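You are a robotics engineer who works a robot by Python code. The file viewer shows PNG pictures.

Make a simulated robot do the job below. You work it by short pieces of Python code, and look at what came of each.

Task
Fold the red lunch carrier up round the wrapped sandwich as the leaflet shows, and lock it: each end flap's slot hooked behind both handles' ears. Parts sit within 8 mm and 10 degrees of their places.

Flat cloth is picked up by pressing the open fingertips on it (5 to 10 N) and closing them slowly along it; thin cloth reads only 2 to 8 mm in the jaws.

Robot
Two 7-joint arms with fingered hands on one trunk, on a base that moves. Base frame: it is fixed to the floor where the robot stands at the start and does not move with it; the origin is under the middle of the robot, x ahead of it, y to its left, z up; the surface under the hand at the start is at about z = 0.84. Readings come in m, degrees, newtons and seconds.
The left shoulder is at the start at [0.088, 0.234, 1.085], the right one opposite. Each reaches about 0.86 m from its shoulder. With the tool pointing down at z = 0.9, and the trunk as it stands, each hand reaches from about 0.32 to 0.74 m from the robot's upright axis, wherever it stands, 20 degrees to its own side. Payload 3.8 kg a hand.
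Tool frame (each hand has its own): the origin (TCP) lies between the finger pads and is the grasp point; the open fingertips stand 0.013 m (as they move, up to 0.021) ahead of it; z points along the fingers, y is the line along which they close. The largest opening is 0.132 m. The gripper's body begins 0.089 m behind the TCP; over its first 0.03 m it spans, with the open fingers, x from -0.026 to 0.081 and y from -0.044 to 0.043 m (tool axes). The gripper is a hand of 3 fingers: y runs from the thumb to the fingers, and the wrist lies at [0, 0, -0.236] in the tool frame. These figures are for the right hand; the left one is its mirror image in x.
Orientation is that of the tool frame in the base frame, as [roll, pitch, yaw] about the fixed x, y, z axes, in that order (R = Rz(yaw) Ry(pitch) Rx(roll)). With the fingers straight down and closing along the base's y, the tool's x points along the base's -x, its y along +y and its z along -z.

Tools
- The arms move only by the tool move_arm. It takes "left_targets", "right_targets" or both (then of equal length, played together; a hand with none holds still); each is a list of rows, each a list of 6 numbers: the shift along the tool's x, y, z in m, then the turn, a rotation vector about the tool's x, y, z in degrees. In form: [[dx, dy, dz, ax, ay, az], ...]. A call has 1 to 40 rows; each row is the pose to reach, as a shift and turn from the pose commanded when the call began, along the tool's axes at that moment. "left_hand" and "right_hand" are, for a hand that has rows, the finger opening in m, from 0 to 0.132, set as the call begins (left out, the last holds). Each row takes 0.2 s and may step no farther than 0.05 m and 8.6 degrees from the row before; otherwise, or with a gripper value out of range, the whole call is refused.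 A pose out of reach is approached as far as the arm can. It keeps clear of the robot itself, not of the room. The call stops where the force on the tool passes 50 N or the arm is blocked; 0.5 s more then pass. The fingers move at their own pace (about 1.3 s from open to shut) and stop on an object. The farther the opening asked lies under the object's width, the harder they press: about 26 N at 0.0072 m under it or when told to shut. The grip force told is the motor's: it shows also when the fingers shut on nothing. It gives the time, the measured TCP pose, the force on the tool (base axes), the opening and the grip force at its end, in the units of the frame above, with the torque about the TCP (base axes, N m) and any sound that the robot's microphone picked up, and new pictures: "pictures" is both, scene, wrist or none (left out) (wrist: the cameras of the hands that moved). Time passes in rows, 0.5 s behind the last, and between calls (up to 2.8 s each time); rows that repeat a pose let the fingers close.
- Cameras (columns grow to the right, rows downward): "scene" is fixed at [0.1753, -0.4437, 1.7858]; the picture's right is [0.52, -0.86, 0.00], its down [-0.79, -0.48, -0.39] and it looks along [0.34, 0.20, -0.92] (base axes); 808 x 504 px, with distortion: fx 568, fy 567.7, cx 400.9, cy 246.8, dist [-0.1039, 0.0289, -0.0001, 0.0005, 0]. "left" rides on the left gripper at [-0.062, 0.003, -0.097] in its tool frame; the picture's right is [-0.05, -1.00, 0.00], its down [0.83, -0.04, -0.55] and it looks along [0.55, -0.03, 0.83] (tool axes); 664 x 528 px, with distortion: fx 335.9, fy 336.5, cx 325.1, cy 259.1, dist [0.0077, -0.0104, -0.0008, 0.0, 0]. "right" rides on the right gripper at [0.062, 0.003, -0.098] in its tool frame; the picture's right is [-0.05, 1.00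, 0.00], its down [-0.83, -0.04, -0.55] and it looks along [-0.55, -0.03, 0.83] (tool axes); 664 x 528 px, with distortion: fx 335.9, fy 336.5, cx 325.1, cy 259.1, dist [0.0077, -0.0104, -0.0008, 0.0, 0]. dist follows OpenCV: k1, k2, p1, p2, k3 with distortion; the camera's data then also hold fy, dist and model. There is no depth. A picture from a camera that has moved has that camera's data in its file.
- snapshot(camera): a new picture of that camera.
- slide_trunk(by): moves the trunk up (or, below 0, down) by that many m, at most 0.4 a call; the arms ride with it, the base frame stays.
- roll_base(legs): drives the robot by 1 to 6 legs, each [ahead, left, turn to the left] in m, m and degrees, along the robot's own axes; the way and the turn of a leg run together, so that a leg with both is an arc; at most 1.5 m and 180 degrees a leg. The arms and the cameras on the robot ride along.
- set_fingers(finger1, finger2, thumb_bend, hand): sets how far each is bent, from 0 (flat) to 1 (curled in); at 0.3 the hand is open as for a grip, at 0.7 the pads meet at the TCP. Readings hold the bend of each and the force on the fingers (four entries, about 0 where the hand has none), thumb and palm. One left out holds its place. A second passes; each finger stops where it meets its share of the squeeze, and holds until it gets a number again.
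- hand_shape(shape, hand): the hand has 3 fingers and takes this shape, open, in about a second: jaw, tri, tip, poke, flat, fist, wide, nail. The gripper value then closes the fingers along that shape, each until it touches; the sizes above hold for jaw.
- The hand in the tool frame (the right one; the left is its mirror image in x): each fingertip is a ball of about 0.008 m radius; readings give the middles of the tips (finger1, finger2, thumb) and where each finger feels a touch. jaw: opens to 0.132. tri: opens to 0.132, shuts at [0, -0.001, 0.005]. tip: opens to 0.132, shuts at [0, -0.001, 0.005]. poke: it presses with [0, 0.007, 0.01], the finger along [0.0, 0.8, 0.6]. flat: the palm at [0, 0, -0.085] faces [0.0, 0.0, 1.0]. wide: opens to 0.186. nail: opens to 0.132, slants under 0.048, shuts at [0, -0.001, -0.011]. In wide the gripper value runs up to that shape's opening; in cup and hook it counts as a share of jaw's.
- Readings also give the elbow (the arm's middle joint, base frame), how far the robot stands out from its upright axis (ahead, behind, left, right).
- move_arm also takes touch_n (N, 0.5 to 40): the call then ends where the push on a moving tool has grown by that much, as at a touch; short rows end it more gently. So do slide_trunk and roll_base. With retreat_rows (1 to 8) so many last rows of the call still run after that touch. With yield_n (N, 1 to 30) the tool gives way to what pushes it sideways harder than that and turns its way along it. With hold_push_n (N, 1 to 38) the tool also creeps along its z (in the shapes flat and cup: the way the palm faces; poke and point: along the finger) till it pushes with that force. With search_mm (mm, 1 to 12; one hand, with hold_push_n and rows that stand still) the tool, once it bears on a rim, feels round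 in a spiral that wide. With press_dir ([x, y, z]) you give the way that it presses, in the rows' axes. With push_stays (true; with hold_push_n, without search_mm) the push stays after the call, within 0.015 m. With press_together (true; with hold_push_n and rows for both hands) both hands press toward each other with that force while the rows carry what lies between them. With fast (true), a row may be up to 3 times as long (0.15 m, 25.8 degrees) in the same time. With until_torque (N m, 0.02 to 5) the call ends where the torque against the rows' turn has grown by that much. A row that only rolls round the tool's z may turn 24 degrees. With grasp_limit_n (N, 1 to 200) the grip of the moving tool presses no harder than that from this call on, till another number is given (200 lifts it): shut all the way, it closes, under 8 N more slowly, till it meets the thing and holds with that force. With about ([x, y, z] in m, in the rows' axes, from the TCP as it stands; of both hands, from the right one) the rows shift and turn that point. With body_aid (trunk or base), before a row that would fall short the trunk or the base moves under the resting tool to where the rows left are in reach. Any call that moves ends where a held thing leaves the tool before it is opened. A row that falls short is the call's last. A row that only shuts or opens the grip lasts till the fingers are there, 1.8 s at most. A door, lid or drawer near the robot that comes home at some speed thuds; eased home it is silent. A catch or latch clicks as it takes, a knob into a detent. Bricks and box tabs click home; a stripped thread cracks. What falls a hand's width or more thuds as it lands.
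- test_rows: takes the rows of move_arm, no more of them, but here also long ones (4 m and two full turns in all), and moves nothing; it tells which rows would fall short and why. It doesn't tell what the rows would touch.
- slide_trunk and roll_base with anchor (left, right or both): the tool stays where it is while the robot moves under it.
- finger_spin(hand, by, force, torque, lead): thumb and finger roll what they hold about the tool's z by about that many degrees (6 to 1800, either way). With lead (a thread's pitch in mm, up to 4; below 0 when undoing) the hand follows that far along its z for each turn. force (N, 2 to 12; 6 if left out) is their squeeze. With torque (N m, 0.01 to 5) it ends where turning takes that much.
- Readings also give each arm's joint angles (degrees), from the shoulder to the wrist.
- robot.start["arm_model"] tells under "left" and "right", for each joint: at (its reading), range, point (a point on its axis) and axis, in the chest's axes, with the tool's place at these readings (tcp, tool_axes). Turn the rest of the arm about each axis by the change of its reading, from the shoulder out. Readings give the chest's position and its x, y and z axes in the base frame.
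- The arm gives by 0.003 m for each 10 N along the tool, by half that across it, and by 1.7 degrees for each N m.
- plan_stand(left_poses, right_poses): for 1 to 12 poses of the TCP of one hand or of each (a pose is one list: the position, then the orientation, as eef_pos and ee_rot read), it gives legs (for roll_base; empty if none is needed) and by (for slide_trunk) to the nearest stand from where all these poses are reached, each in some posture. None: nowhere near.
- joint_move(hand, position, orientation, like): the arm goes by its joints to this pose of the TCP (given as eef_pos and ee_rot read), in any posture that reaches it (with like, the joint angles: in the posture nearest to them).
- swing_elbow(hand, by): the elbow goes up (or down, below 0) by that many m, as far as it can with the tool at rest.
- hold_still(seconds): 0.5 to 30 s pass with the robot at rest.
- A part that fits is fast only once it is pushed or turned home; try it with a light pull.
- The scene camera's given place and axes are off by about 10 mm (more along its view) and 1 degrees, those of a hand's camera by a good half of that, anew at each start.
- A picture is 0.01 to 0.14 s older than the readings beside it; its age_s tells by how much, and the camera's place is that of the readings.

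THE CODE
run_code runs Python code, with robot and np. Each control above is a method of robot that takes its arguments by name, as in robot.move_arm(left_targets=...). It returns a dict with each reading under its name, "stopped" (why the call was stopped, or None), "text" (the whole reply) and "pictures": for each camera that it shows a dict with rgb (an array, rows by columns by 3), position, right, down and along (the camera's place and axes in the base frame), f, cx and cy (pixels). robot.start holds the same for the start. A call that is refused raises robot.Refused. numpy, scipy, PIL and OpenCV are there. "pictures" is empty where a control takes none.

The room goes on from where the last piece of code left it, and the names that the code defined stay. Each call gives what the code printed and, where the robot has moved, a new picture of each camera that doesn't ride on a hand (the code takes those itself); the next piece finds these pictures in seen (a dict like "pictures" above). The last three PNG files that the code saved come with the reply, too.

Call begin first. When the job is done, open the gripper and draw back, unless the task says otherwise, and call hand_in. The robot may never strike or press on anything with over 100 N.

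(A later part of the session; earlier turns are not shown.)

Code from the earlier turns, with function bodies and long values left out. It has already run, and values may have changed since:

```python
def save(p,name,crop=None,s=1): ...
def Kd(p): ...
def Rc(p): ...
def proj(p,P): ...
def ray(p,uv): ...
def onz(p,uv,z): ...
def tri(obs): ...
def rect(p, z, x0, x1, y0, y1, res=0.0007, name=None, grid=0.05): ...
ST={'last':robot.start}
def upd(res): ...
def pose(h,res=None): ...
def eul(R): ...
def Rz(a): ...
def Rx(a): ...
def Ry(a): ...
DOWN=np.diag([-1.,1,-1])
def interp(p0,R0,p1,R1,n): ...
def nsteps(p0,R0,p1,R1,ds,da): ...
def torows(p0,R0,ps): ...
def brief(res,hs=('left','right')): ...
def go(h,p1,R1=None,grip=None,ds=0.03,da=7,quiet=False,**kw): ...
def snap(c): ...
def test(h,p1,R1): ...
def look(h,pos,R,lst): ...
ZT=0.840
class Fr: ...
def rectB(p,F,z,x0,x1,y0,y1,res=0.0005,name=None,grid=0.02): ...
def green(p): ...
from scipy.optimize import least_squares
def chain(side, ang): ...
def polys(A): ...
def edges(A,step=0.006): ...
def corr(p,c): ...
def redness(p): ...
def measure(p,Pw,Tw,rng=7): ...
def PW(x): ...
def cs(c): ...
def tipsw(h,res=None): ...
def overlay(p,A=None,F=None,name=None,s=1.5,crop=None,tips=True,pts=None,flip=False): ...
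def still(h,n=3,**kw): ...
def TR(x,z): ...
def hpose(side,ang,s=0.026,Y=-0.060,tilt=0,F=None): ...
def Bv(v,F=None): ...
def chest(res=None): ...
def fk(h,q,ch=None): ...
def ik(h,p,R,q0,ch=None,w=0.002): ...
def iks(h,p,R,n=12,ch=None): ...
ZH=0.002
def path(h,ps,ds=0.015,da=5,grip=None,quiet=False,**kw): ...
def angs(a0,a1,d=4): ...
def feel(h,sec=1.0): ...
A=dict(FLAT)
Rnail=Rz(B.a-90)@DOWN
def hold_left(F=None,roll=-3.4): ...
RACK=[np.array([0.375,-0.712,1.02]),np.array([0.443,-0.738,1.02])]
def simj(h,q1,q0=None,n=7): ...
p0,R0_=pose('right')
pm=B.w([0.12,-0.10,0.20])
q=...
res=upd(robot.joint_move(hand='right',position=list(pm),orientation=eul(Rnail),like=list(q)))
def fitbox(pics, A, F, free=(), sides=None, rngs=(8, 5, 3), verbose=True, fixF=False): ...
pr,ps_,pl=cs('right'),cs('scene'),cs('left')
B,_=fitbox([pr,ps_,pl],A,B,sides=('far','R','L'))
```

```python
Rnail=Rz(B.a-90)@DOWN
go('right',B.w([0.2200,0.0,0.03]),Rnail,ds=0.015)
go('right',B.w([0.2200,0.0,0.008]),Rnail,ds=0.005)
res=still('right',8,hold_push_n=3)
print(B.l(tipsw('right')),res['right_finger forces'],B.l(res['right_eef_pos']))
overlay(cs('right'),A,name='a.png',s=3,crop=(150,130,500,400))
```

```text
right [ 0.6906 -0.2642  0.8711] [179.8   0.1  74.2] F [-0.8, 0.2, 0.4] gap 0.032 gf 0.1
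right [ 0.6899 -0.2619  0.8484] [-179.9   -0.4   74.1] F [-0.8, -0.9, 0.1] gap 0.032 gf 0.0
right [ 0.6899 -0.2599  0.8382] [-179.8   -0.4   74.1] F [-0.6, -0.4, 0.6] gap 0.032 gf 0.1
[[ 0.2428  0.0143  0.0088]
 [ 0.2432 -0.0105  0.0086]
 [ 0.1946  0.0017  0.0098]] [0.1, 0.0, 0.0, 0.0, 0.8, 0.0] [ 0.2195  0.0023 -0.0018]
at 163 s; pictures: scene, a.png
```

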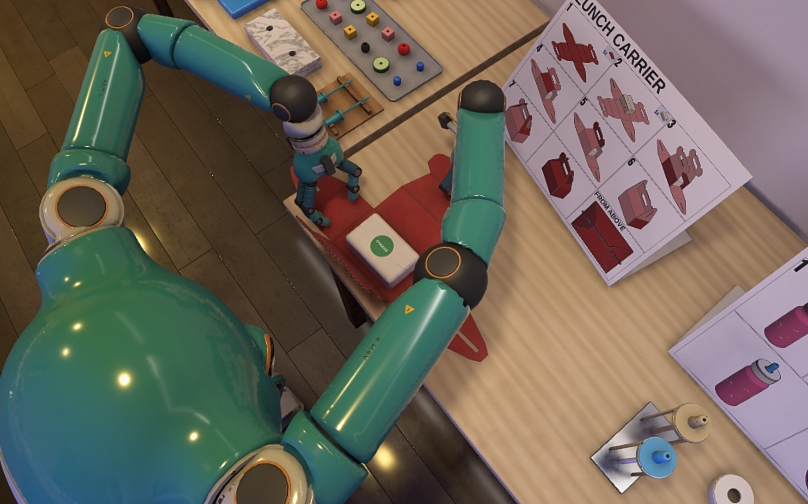

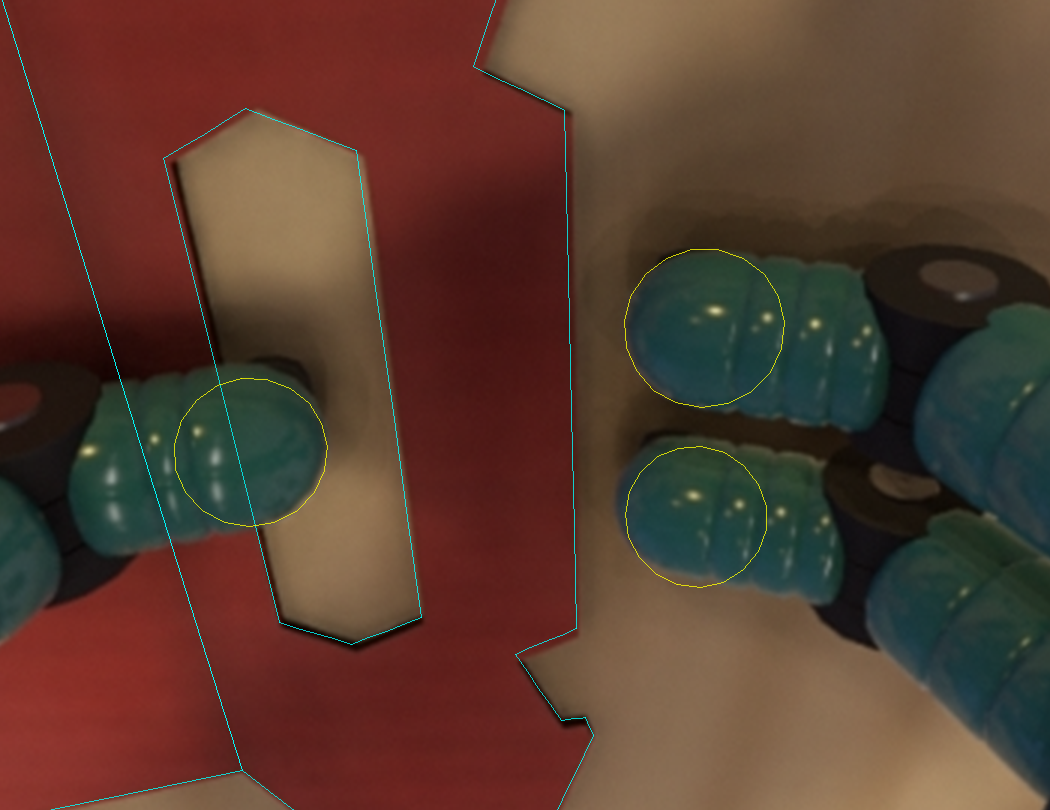

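```python
res=still('right',6,hold_push_n=3)
print(B.l(tipsw('right')),res['right_finger forces'])
res=still('right',10,hold_push_n=3,right_hand=0.0,grasp_limit_n=5)
print(B.l(tipsw('right')),res['right_finger forces'],B.l(res['right_eef_pos']))
overlay(cs('right'),A,name='a.png',s=3,crop=(150,130,500,400))
p0,R0_=pose('right')
go('right',p0+[0,0,0.016]+Bv([-0.001,0,0]),R0_,ds=0.004); feel('right')
overlay(cs('right'),A,name='b.png',s=3,crop=(150,130,500,400))
overlay(cs('left'),A,name='c.png')
```

```text
right [ 0.6896 -0.2603  0.8382] [-179.7   -0.4   74.1] F [1.5, 0.8, 2.9] gap 0.031 gf 0.1
[[ 0.2426  0.0138  0.0088]
 [ 0.243  -0.011   0.0086]
 [ 0.1962  0.002   0.0104]] [0.1, 0.1, 0.0, 0.0, 2.9, 0.0]
right [ 0.6884 -0.2616  0.8375] [-179.8   -0.4   74.1] F [1.5, 0.5, 3.3] gap 0.0148 gf 5.0
[[ 0.2349  0.0117  0.0086]
 [ 0.2345 -0.0115  0.0082]
 [ 0.2028 -0.      0.0092]] [3.3, 2.9, 0.1, 0.0, 3.9, 0.1] [ 0.2185  0.0003 -0.0025]
right [ 0.688  -0.2615  0.8525] [-179.8   -0.4   74.1] F [0.3, -0.5, -0.7] gap 0.0137 gf 4.8
  feel right F(box) [ 0.37 -0.21  0.  ] M [-0.033 -0.03  -0.03 ] [2.4, 1.5, 0.0, 0.1, 3.3, 0.0] tcp [0.2181 0.0002 0.0123]
at 170 s; pictures: scene, a.png, b.png, c.png
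```

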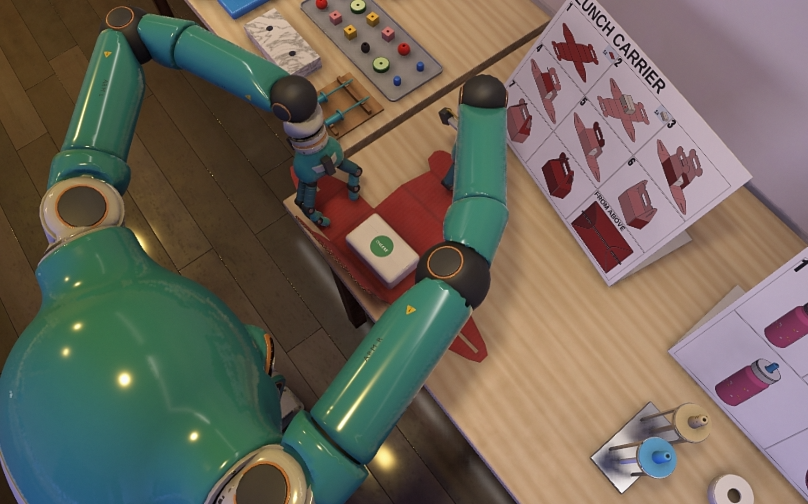

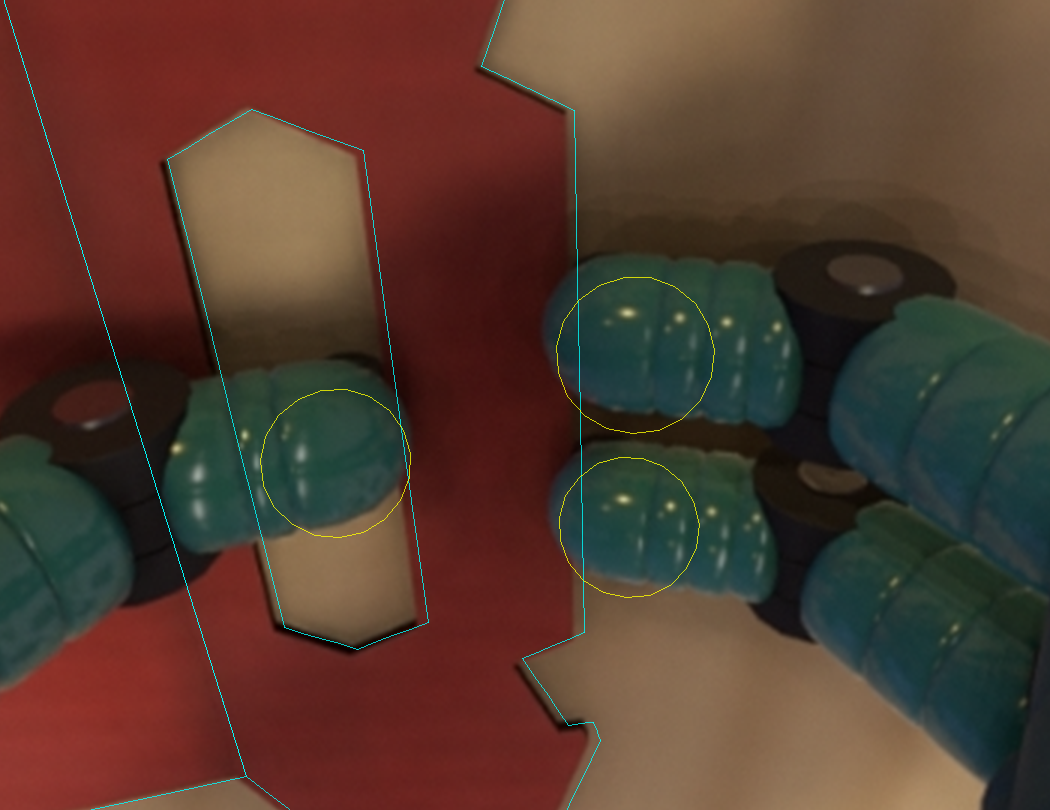

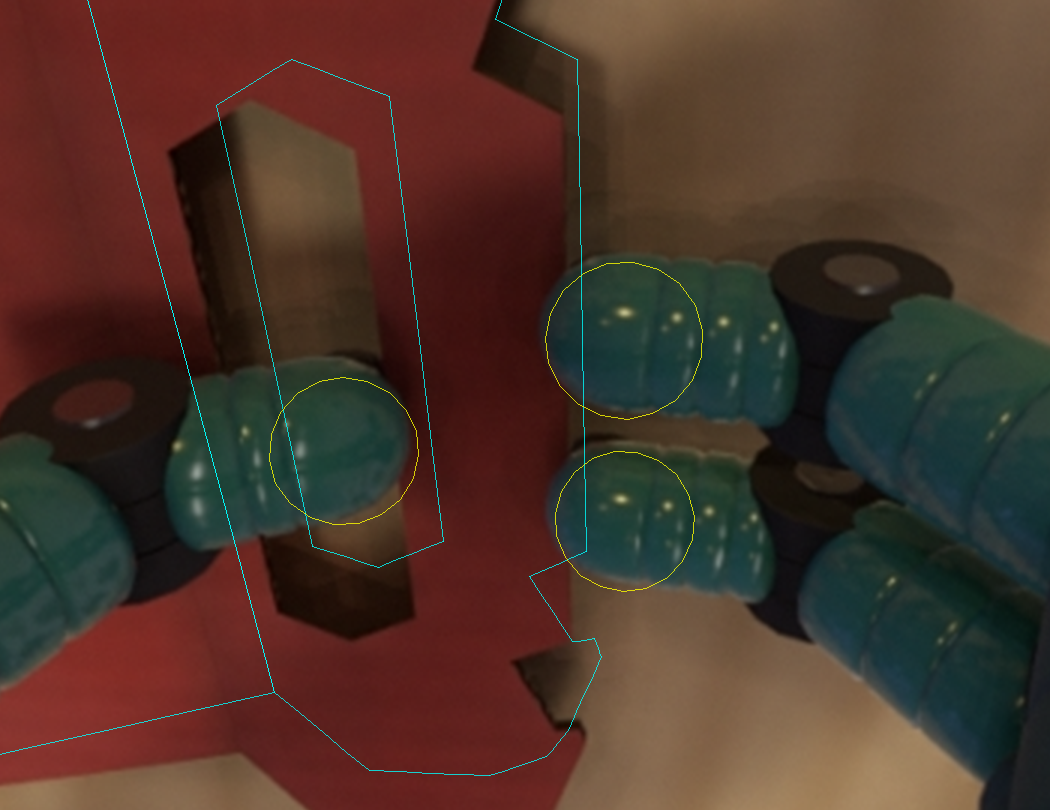

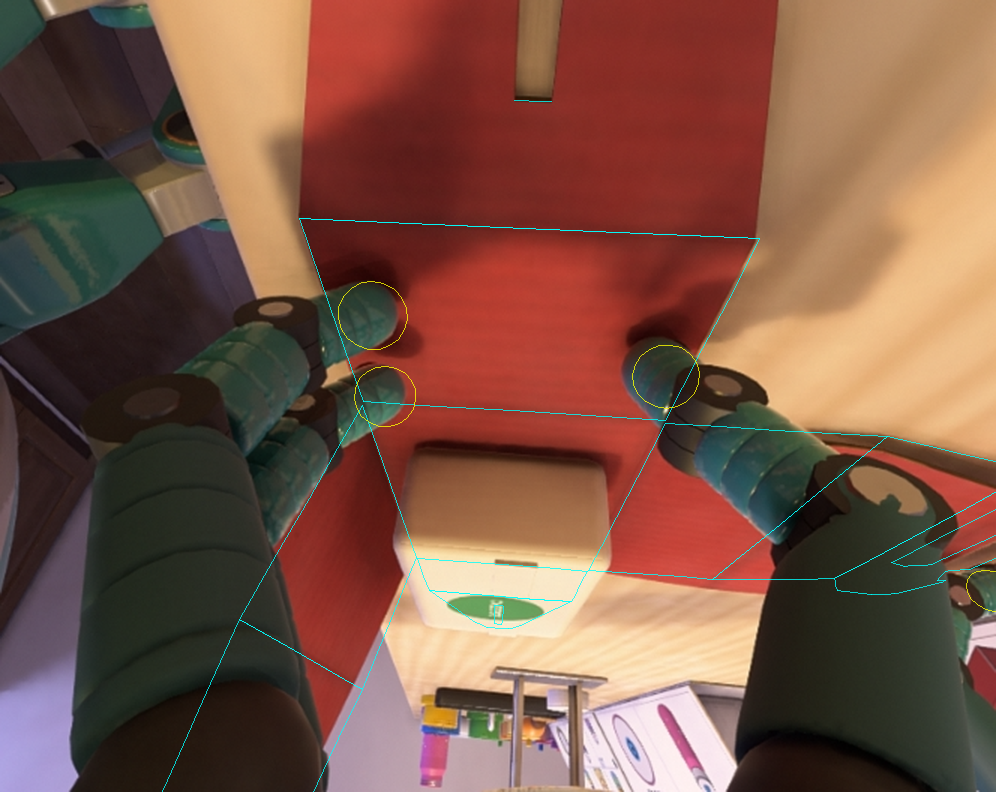

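```python
def npose(side,ang,s=0.040,dz=0.004,Y=0.0,F=None):
    F=F or B; p,d,t=chain(side,ang)[-1]
    n=np.cross(d,t)  # inner normal
    z=-n; return F.w(p+d*s+z*dz+t*Y),F.R@TR(np.cross(d,z),z)
print(npose('far',[0,0,0])[1],Rnail,B.l(npose('far',[5,0,-5])[0]))
way=[[5,0,-5],[20,8,-10],[40,10,-15],[65,10,-20]]
seq=sum([angs(a,b) for a,b in zip(way[:-1],way[1:])],[])
p0,R0_=pose('right')
print(robot.test_rows(right_targets=torows(p0,R0_,[npose('far',a) for a in seq]))['text'])
q=np.array(ST['last']['right_joint angles'])
for a in way: q,e,m=ik('right',*npose('far',a),q); print(np.round(q),round(m),B.l(fk('right',q)[2][[3,5]]).ravel())
```

```text
[[ 0.271   0.9626  0.    ]
 [ 0.9626 -0.271   0.    ]
 [ 0.      0.     -1.    ]] [[ 0.271   0.9626  0.    ]
 [ 0.9626 -0.271   0.    ]
 [ 0.      0.     -1.    ]] [ 0.2185 -0.      0.0092]
every row is in reach
right fingertips at the last pose, as now bent (base frame): [[0.597, -0.222, 1.011], [0.59, -0.245, 1.011], [0.576, -0.229, 0.986]]
[ 120.   20.  -87.   38.  -78.   85. -139.] 30 [-0.0235 -0.1747  0.2659  0.2185 -0.0001  0.2455]
[ 124.   35.  -88.   75.  -92.   75. -114.] 40 [-0.026  -0.2511  0.315   0.1341 -0.0001  0.2869]
[ 129.   43.  -88.   99. -109.   76.  -93.] 39 [-0.0388 -0.2851  0.3482  0.0411 -0.      0.3054]
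[ 136.   44.  -94.  122. -128.   86.  -68.] 22 [-0.0516 -0.2824  0.3846 -0.0725 -0.      0.2884]
at 170 s; pictures: scene
```

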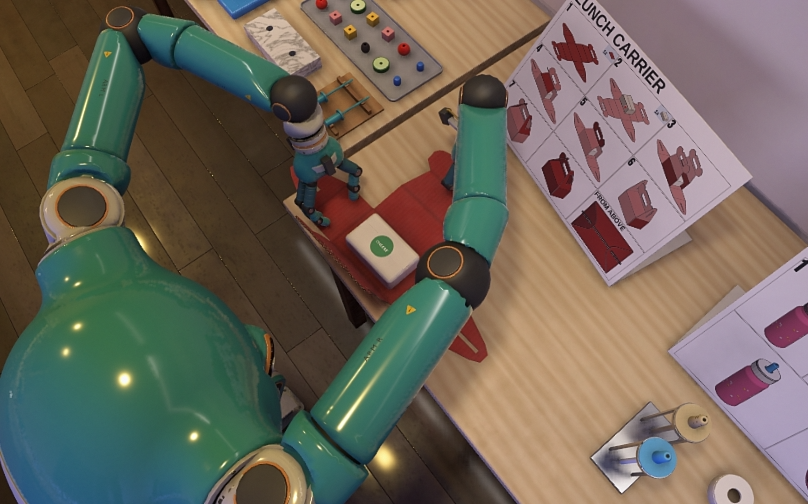

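```python
cur=[6,0,-5]
for nxt in ([20,8,-10],[40,10,-15],[55,10,-18],[68,10,-20]):
    r=path('right',[npose('far',a) for a in angs(cur,nxt,3)],ds=0.01,touch_n=6); cur=nxt; r2=feel('right')
    if r['stopped'] or r2['right_finger_gap']<0.008:break
A['far']=cur
overlay(cs('right'),A,name='a.png');overlay(cs('left'),A,name='b.png');overlay(cs('scene'),A,name='c.png',s=2.5,crop=(200,80,620,440))
```

```text
STOPPED: stopped in row 7 (right hand): the held thing left the tool; the commanded pose is now the measured one
right [ 0.6822 -0.2594  0.8832] [168.1   0.1  74.4] F [0.2, -0.8, -0.4] gap 0.0101 gf 4.8
  feel right F(box) [0.26 0.18 0.5 ] M [-0.001 -0.032  0.01 ] [0.0, 0.1, 0.1, 0.1, 0.1, 0.0] tcp [0.2122 0.0004 0.0436]
at 173 s; pictures: scene, a.png, b.png, c.png
```

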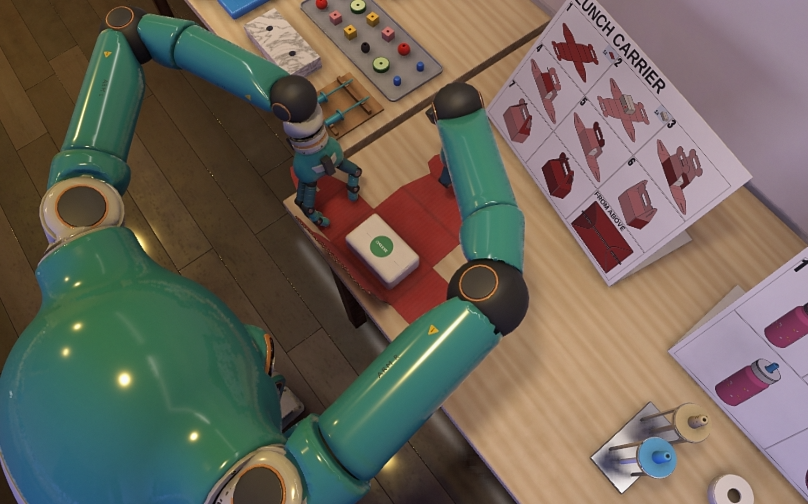

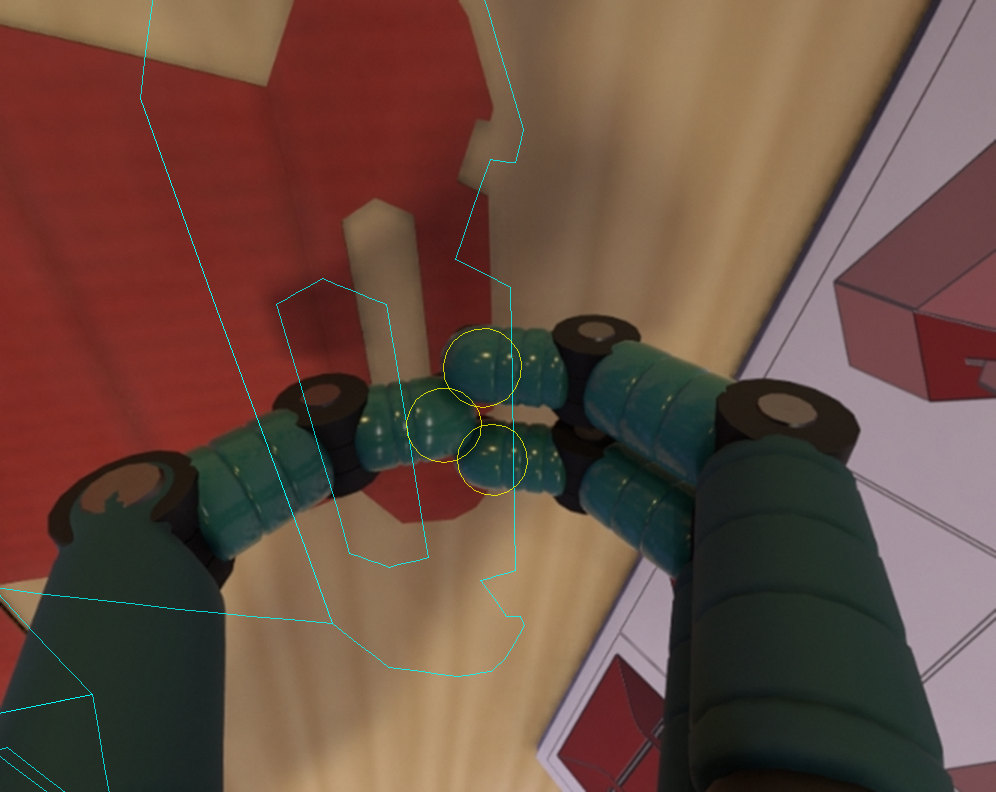

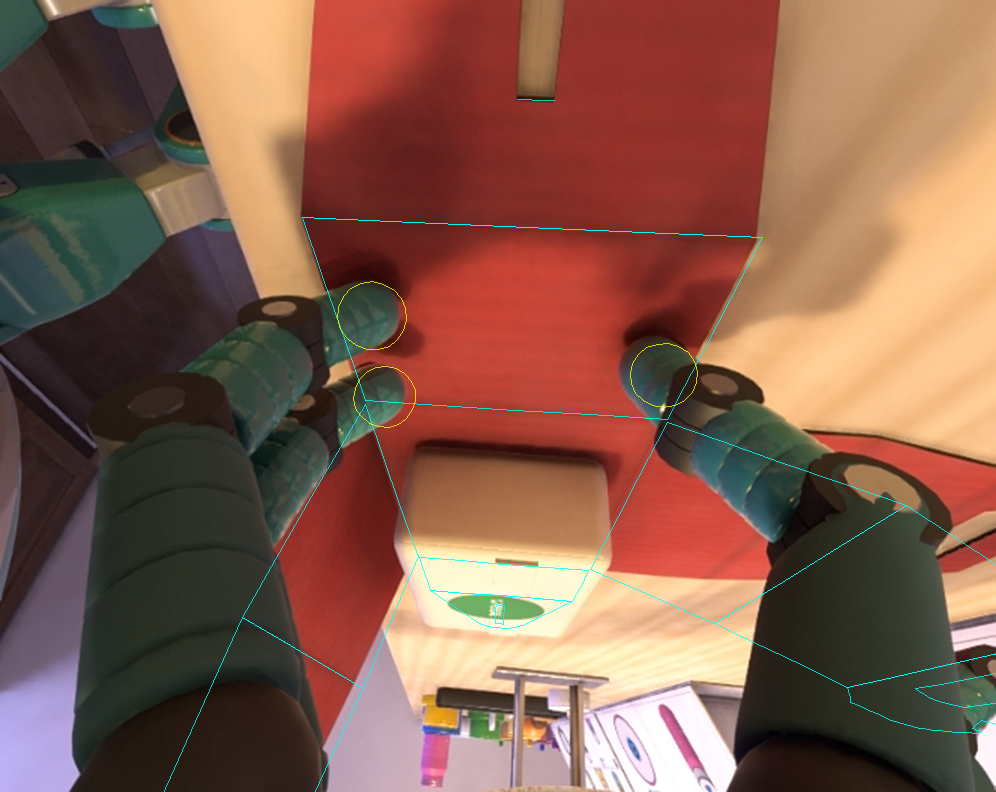

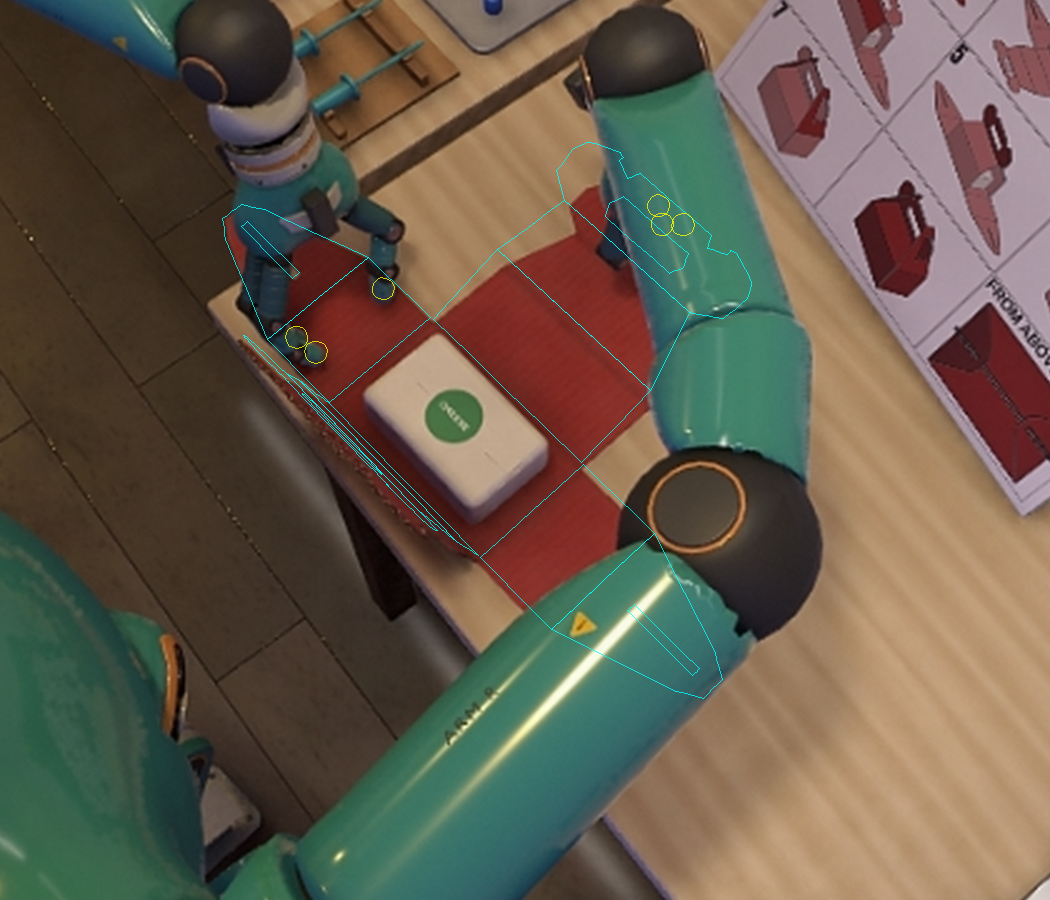

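```python
A['far']=[0,0,0]
p0,R0_=pose('left'); go('left',p0+[0,0,0.003],R0_)
go('right',B.w([0.21,0.0,0.07]),Rnail,grip=0.029)
upd(robot.hold_still(seconds=1))
pr,ps_,pl=cs('right'),cs('scene'),cs('left')
B,_=fitbox([pr,pl],A,B,sides=('far','R','L'))
overlay(pr,A,name='a.png')
def nailpinch(h,P,R,lim=8):
    go(h,P+[0,0,0.03],R,ds=0.015,quiet=True)
    go(h,P+[0,0,0.004],R,ds=0.005,quiet=True)
    res=still(h,10,hold_push_n=3); print(B.l(tipsw(h)),res[h+'_finger forces'])
    res=still(h,10,hold_push_n=3,**{h+'_hand':0.0},grasp_limit_n=lim)
    print(B.l(tipsw(h)),res[h+'_finger forces'],B.l(res[h+'_eef_pos']))
Rnail=Rz(B.a-90)@DOWN
nailpinch('right',B.w([0.2205,0,0]),Rnail@Rx(0.0),7)
overlay(cs('right'),A,name='b.png',s=3,crop=(150,130,500,400),tips=False)
```

```text
left [ 0.5107 -0.0869  0.8597] [ 176.6  -19.9 -107.4] F [0.1, -0.3, -0.2] gap 0.0555 gf 0.1
right [ 0.6806 -0.2589  0.9106] [-179.8    0.    74.4] F [-0.1, 0.4, -0.2] gap 0.024 gf 0.1
n [83, 61] res 0.48 pose [  0.4772  -0.2025 -16.137 ] shift [-0.7786 -0.0027  0.    ] {'far': [0, 0, 0], 'near': [76, 0, 0], 'L': [0, 0], 'R': [0, 0]}
right [ 0.6901 -0.2644  0.8367] [180.    0.   73.9] F [0.7, -0.7, 3.3] gap 0.0288 gf 0.1
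[[ 0.2436  0.0114  0.0078]
 [ 0.2454 -0.0122  0.0074]
 [ 0.1986  0.0002  0.0085]] [0.6, 1.1, 0.0, 0.0, 1.3, 0.1]
right [ 0.6904 -0.2644  0.8364] [180.    0.   73.8] F [0.8, -0.2, 3.5] gap 0.0136 gf 7.0
[[ 0.2363  0.0117  0.0073]
 [ 0.2356 -0.0121  0.0078]
 [ 0.2051 -0.      0.0094]] [4.0, 4.3, 0.0, 0.0, 6.2, 0.0] [ 0.222  -0.0003 -0.0036]
at 184 s; pictures: scene, a.png, b.png
```

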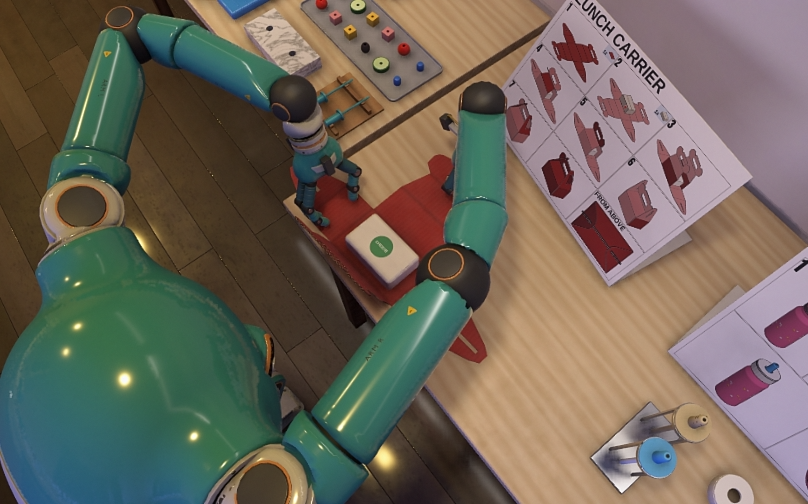

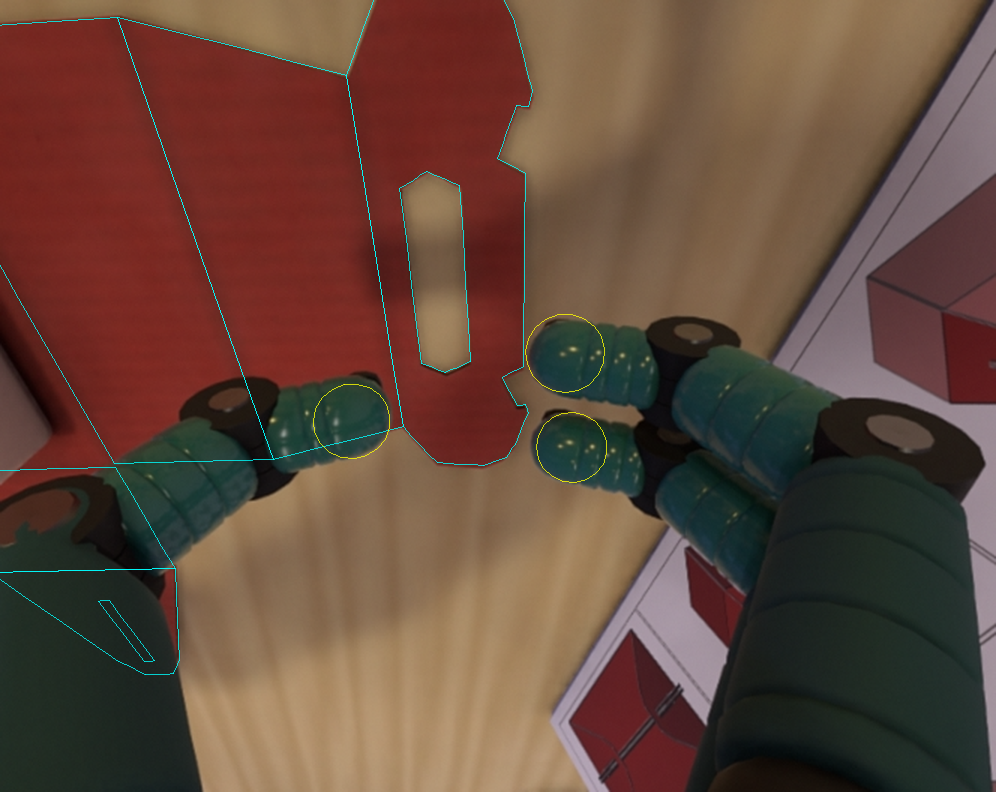

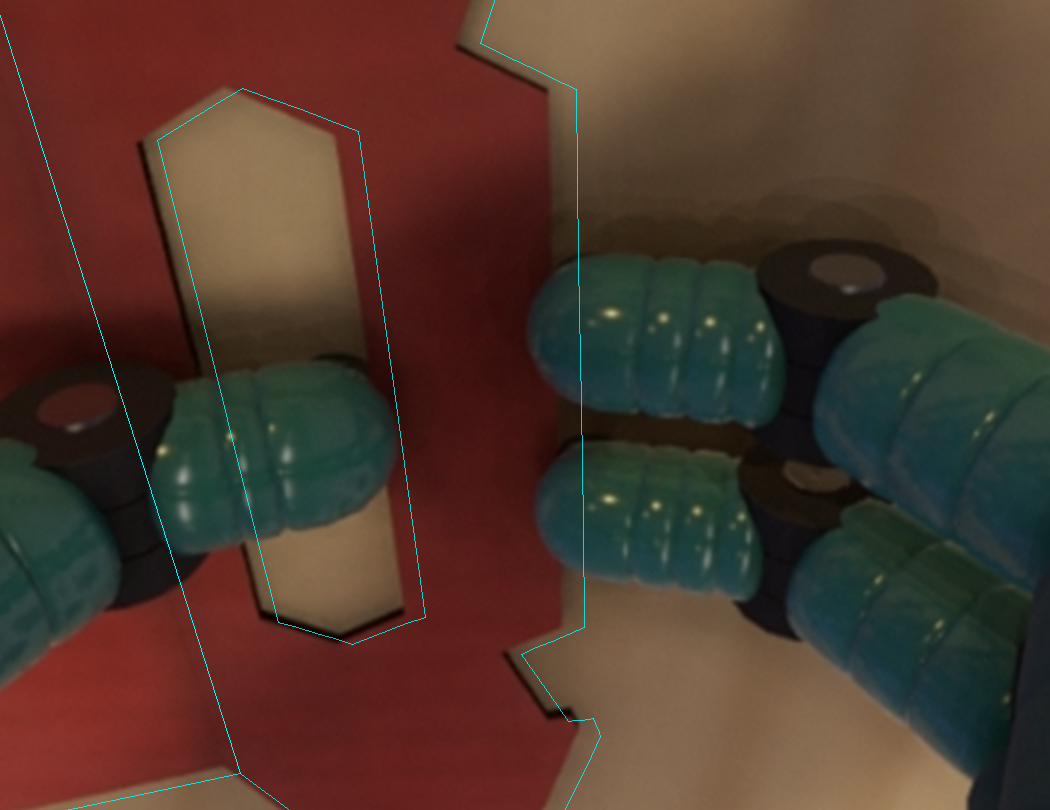

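```python
pr=cs('right'); B,_=fitbox([pr],A,B,sides=('far',),rngs=(10,5,3))
pl_=B.l(pose('right')[0]); s_=pl_[0]-0.179; dz_=ZH-pl_[2]; Y_=pl_[1]; print(s_,dz_,Y_)
cur=[0,0,0]
for nxt in ([8,5,1],[18,9,2],[28,12,0]):
    r=path('right',[npose('far',a,s_,dz_,Y_) for a in angs(cur,nxt,1.5)],ds=0.006); cur=nxt; r2=feel('right')
    if r['stopped'] or r2['right_finger_gap']<0.008:break
A['far']=cur
overlay(cs('right'),A,name='a.png');overlay(cs('left'),A,name='b.png')
```

```text
n [53] res 1.21 pose [  0.4753  -0.201  -16.2392] shift [-2.2981  0.8904  0.    ] {'far': [0, 0, 0], 'near': [76, 0, 0], 'L': [0, 0], 'R': [0, 0]}
0.04528379468053642 0.005599999999999937 -0.0007463470605580348
right [ 0.6854 -0.2621  0.8703] [166.3   0.4  73.7] F [0.1, 0.5, -0.2] gap 0.0129 gf 6.9
  feel right F(box) [ 0.02 -0.41  0.2 ] M [ 0.01   0.003 -0.02 ] [3.1, 2.7, 0.1, 0.1, 5.9, 0.1] tcp [ 0.219  -0.0001  0.0301]
right [ 0.6789 -0.2627  0.9075] [150.9  -0.2  73.7] F [0.3, 0.3, -1.6] gap 0.013 gf 7.2
  feel right F(box) [-0.18  0.26 -0.5 ] M [ 0.012 -0.007  0.04 ] [3.0, 2.9, 0.0, 0.1, 5.5, 0.0] tcp [ 0.2128 -0.0023  0.0674]
right [ 0.6616 -0.2553  0.9375] [139.6   0.   73.7] F [-0.1, 0.1, -0.6] gap 0.0128 gf 7.1
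  feel right F(box) [-0.71 -0.42 -0.2 ] M [ 0.003 -0.01  -0.03 ] [2.6, 2.5, 0.0, 0.0, 5.2, 0.0] tcp [ 0.1942 -0.0002  0.0973]
at 194 s; pictures: scene, a.png, b.png
```

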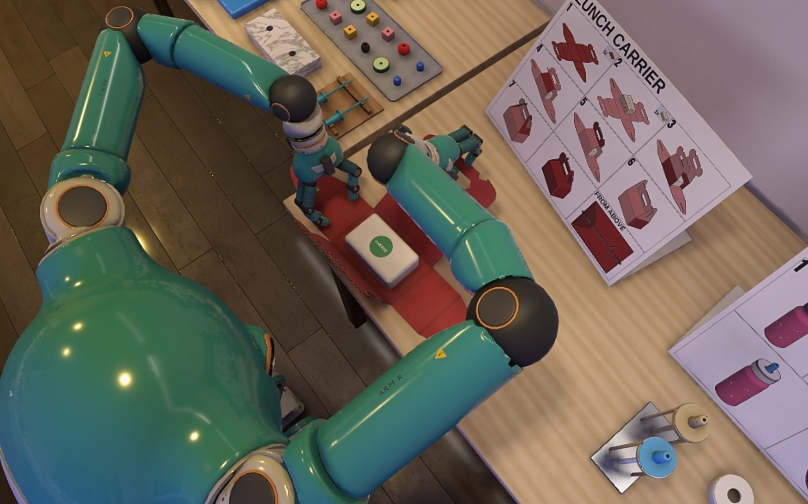

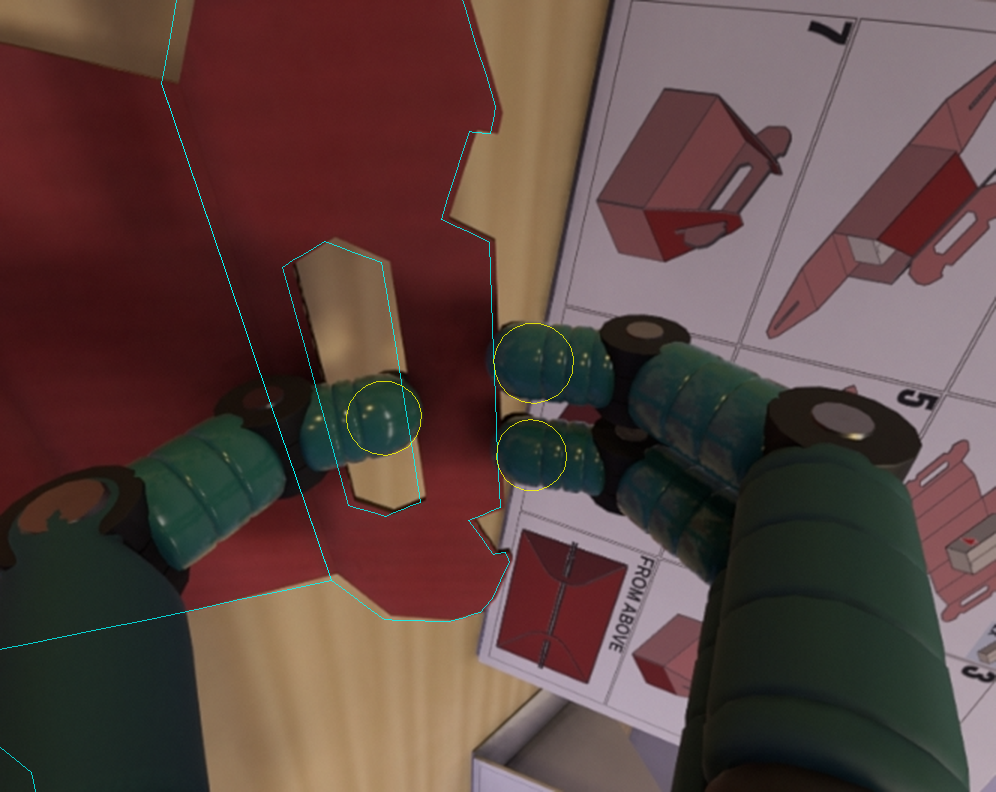

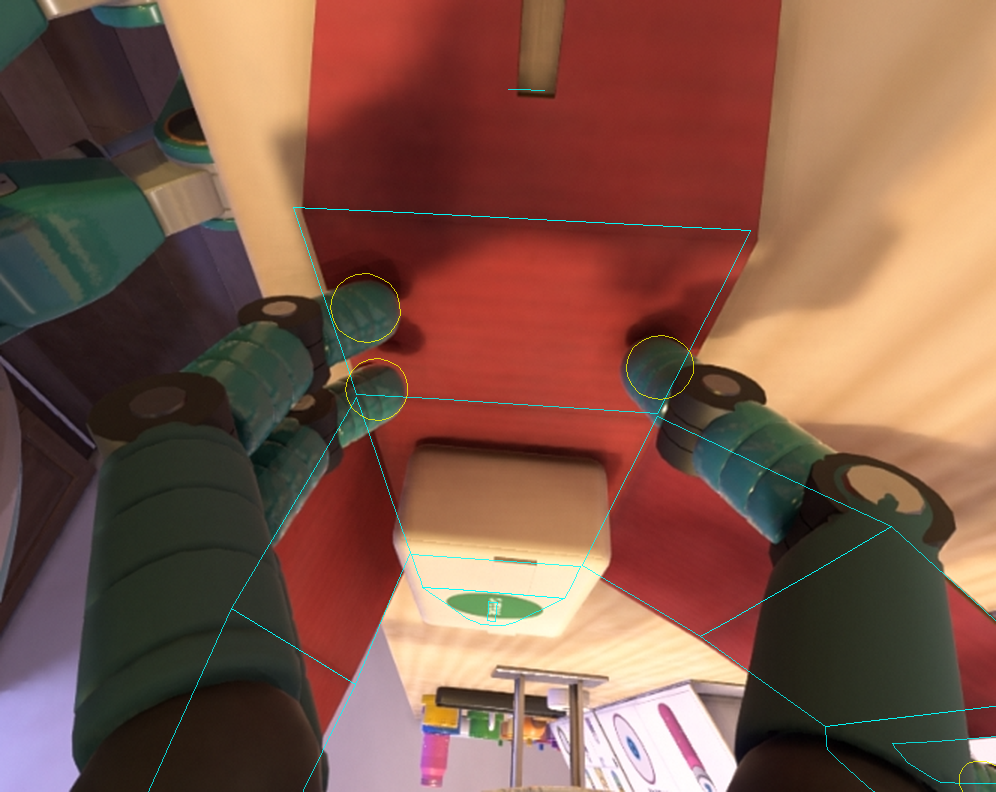

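```python
way=[cur,[42,12,-3],[54,12,-7],[64,12,-11]]
p0,R0_=pose('right')
print(robot.test_rows(right_targets=torows(p0,R0_,[npose('far',a,s_,dz_,Y_) for a in sum([angs(a,b) for a,b in zip(way[:-1],way[1:])],[])]))['text'])
for nxt in way[1:]:
    r=path('right',[npose('far',a,s_,dz_,Y_) for a in angs(cur,nxt,1.5)],ds=0.006); cur=nxt; r2=feel('right')
    if r['stopped'] or r2['right_finger_gap']<0.008:break
A['far']=cur
overlay(cs('right'),A,name='a.png');overlay(cs('left'),A,name='b.png'); print(r2['right_joint angles'])
```

```text
every row is in reach
right fingertips at the last pose, as now bent (base frame): [[0.589, -0.222, 1.019], [0.582, -0.245, 1.019], [0.572, -0.23, 0.99]]
right [ 0.6371 -0.2487  0.9701] [129.4   0.1  74. ] F [-1.0, 0.8, -3.4] gap 0.0123 gf 7.0
  feel right F(box) [-0.97  1.18 -2.9 ] M [-0.014 -0.025 -0.01 ] [2.2, 2.2, 0.0, 0.1, 7.2, 0.0] tcp [ 0.1687 -0.0004  0.1304]
right [ 0.6131 -0.2425  0.9862] [120.8   0.3  73.7] F [-0.1, -0.1, -1.3] gap 0.0123 gf 7.1
  feel right F(box) [-0.22  0.04 -0.4 ] M [-0.008 -0.044  0.02 ] [2.0, 2.9, 0.0, 0.0, 5.7, 0.0] tcp [ 0.144  -0.0013  0.146 ]
right [ 0.5904 -0.2342  1.0022] [115.1  -0.4  73.8] F [-0.1, 0.2, -2.6] gap 0.0124 gf 6.6
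  feel right F(box) [-0.84 -0.35 -3.1 ] M [-0.072 -0.073  0.   ] [1.0, 3.5, 0.1, 0.1, 6.6, 0.0] tcp [0.1197 0.0003 0.162 ]
[142.5, 39.8, -103.6, 126.2, -135.6, 89.2, -55.2]
at 204 s; pictures: scene, a.png, b.png
```

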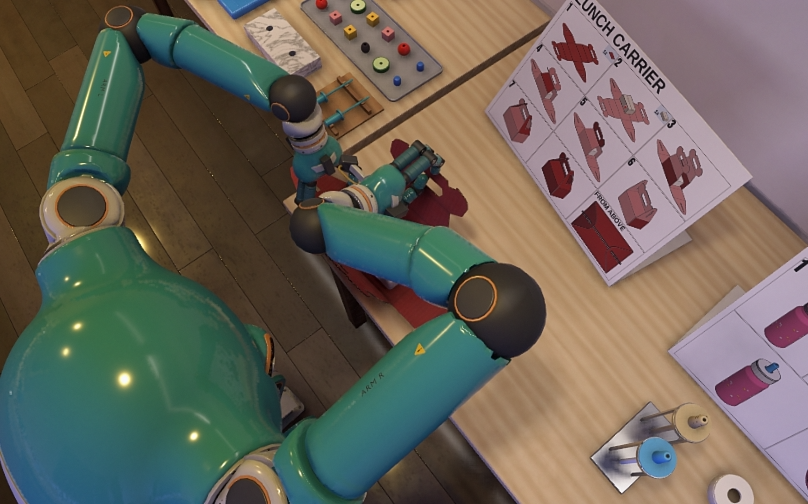

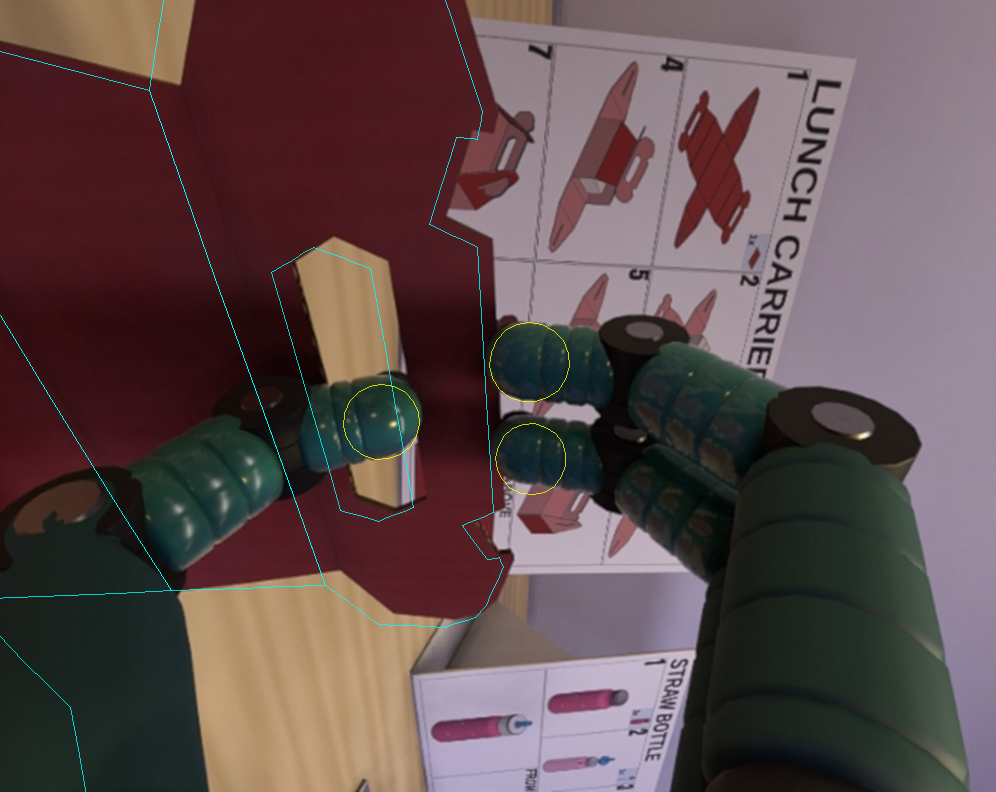

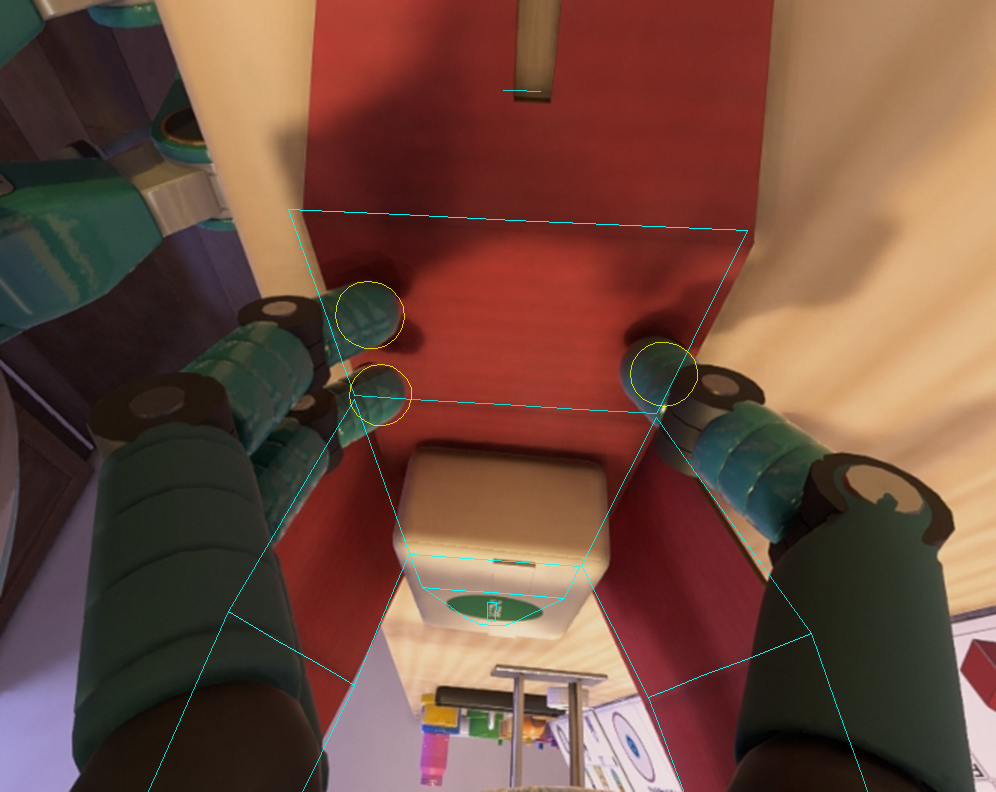

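```python
nxt=[38,6,0]
r=path('right',[npose('far',a,s_-0.001,dz_,Y_) for a in angs(cur,nxt,2)],ds=0.008); cur=nxt; feel('right')
still('right',4,right_hand=0.028)
p0,R0_=pose('right'); go('right',p0-R0_[:,2]*0.05,R0_,ds=0.01)
upd(robot.hold_still(seconds=1))
A['far']=[35,0,0]
pr,pl=cs('right'),cs('left')
B,A=fitbox([pr,pl],A,B,free=[('far',0),('far',1),('far',2),('near',0)],rngs=(14,8,4,3))
overlay(pr,A,name='a.png');overlay(pl,A,name='b.png')
```

```text
right [ 0.649  -0.2533  0.9536] [135.8   0.   73.6] F [0.5, -0.4, 0.6] gap 0.0131 gf 7.2
  feel right F(box) [0.75 0.64 0.6 ] M [-0.019 -0.006 -0.01 ] [3.2, 3.6, 0.0, 0.0, 5.7, 0.1] tcp [ 0.1813 -0.0017  0.1137]
right [ 0.6487 -0.2533  0.9537] [135.7   0.   73.6] F [0.0, 0.5, 0.1] gap 0.0273 gf 0.0
right [ 0.6154 -0.243   0.9883] [135.7   0.   73.6] F [0.1, -0.4, -0.1] gap 0.0276 gf 0.1
n [67, 59] res 0.38 pose [  0.4776  -0.2037 -16.1194] shift [ 3.0482 -1.9719  0.    ] {'far': [41.4, -2.0, 4.2], 'near': [72.7, 0, 0], 'L': [0, 0], 'R': [0, 0]}
at 213 s; pictures: scene, a.png, b.png
```

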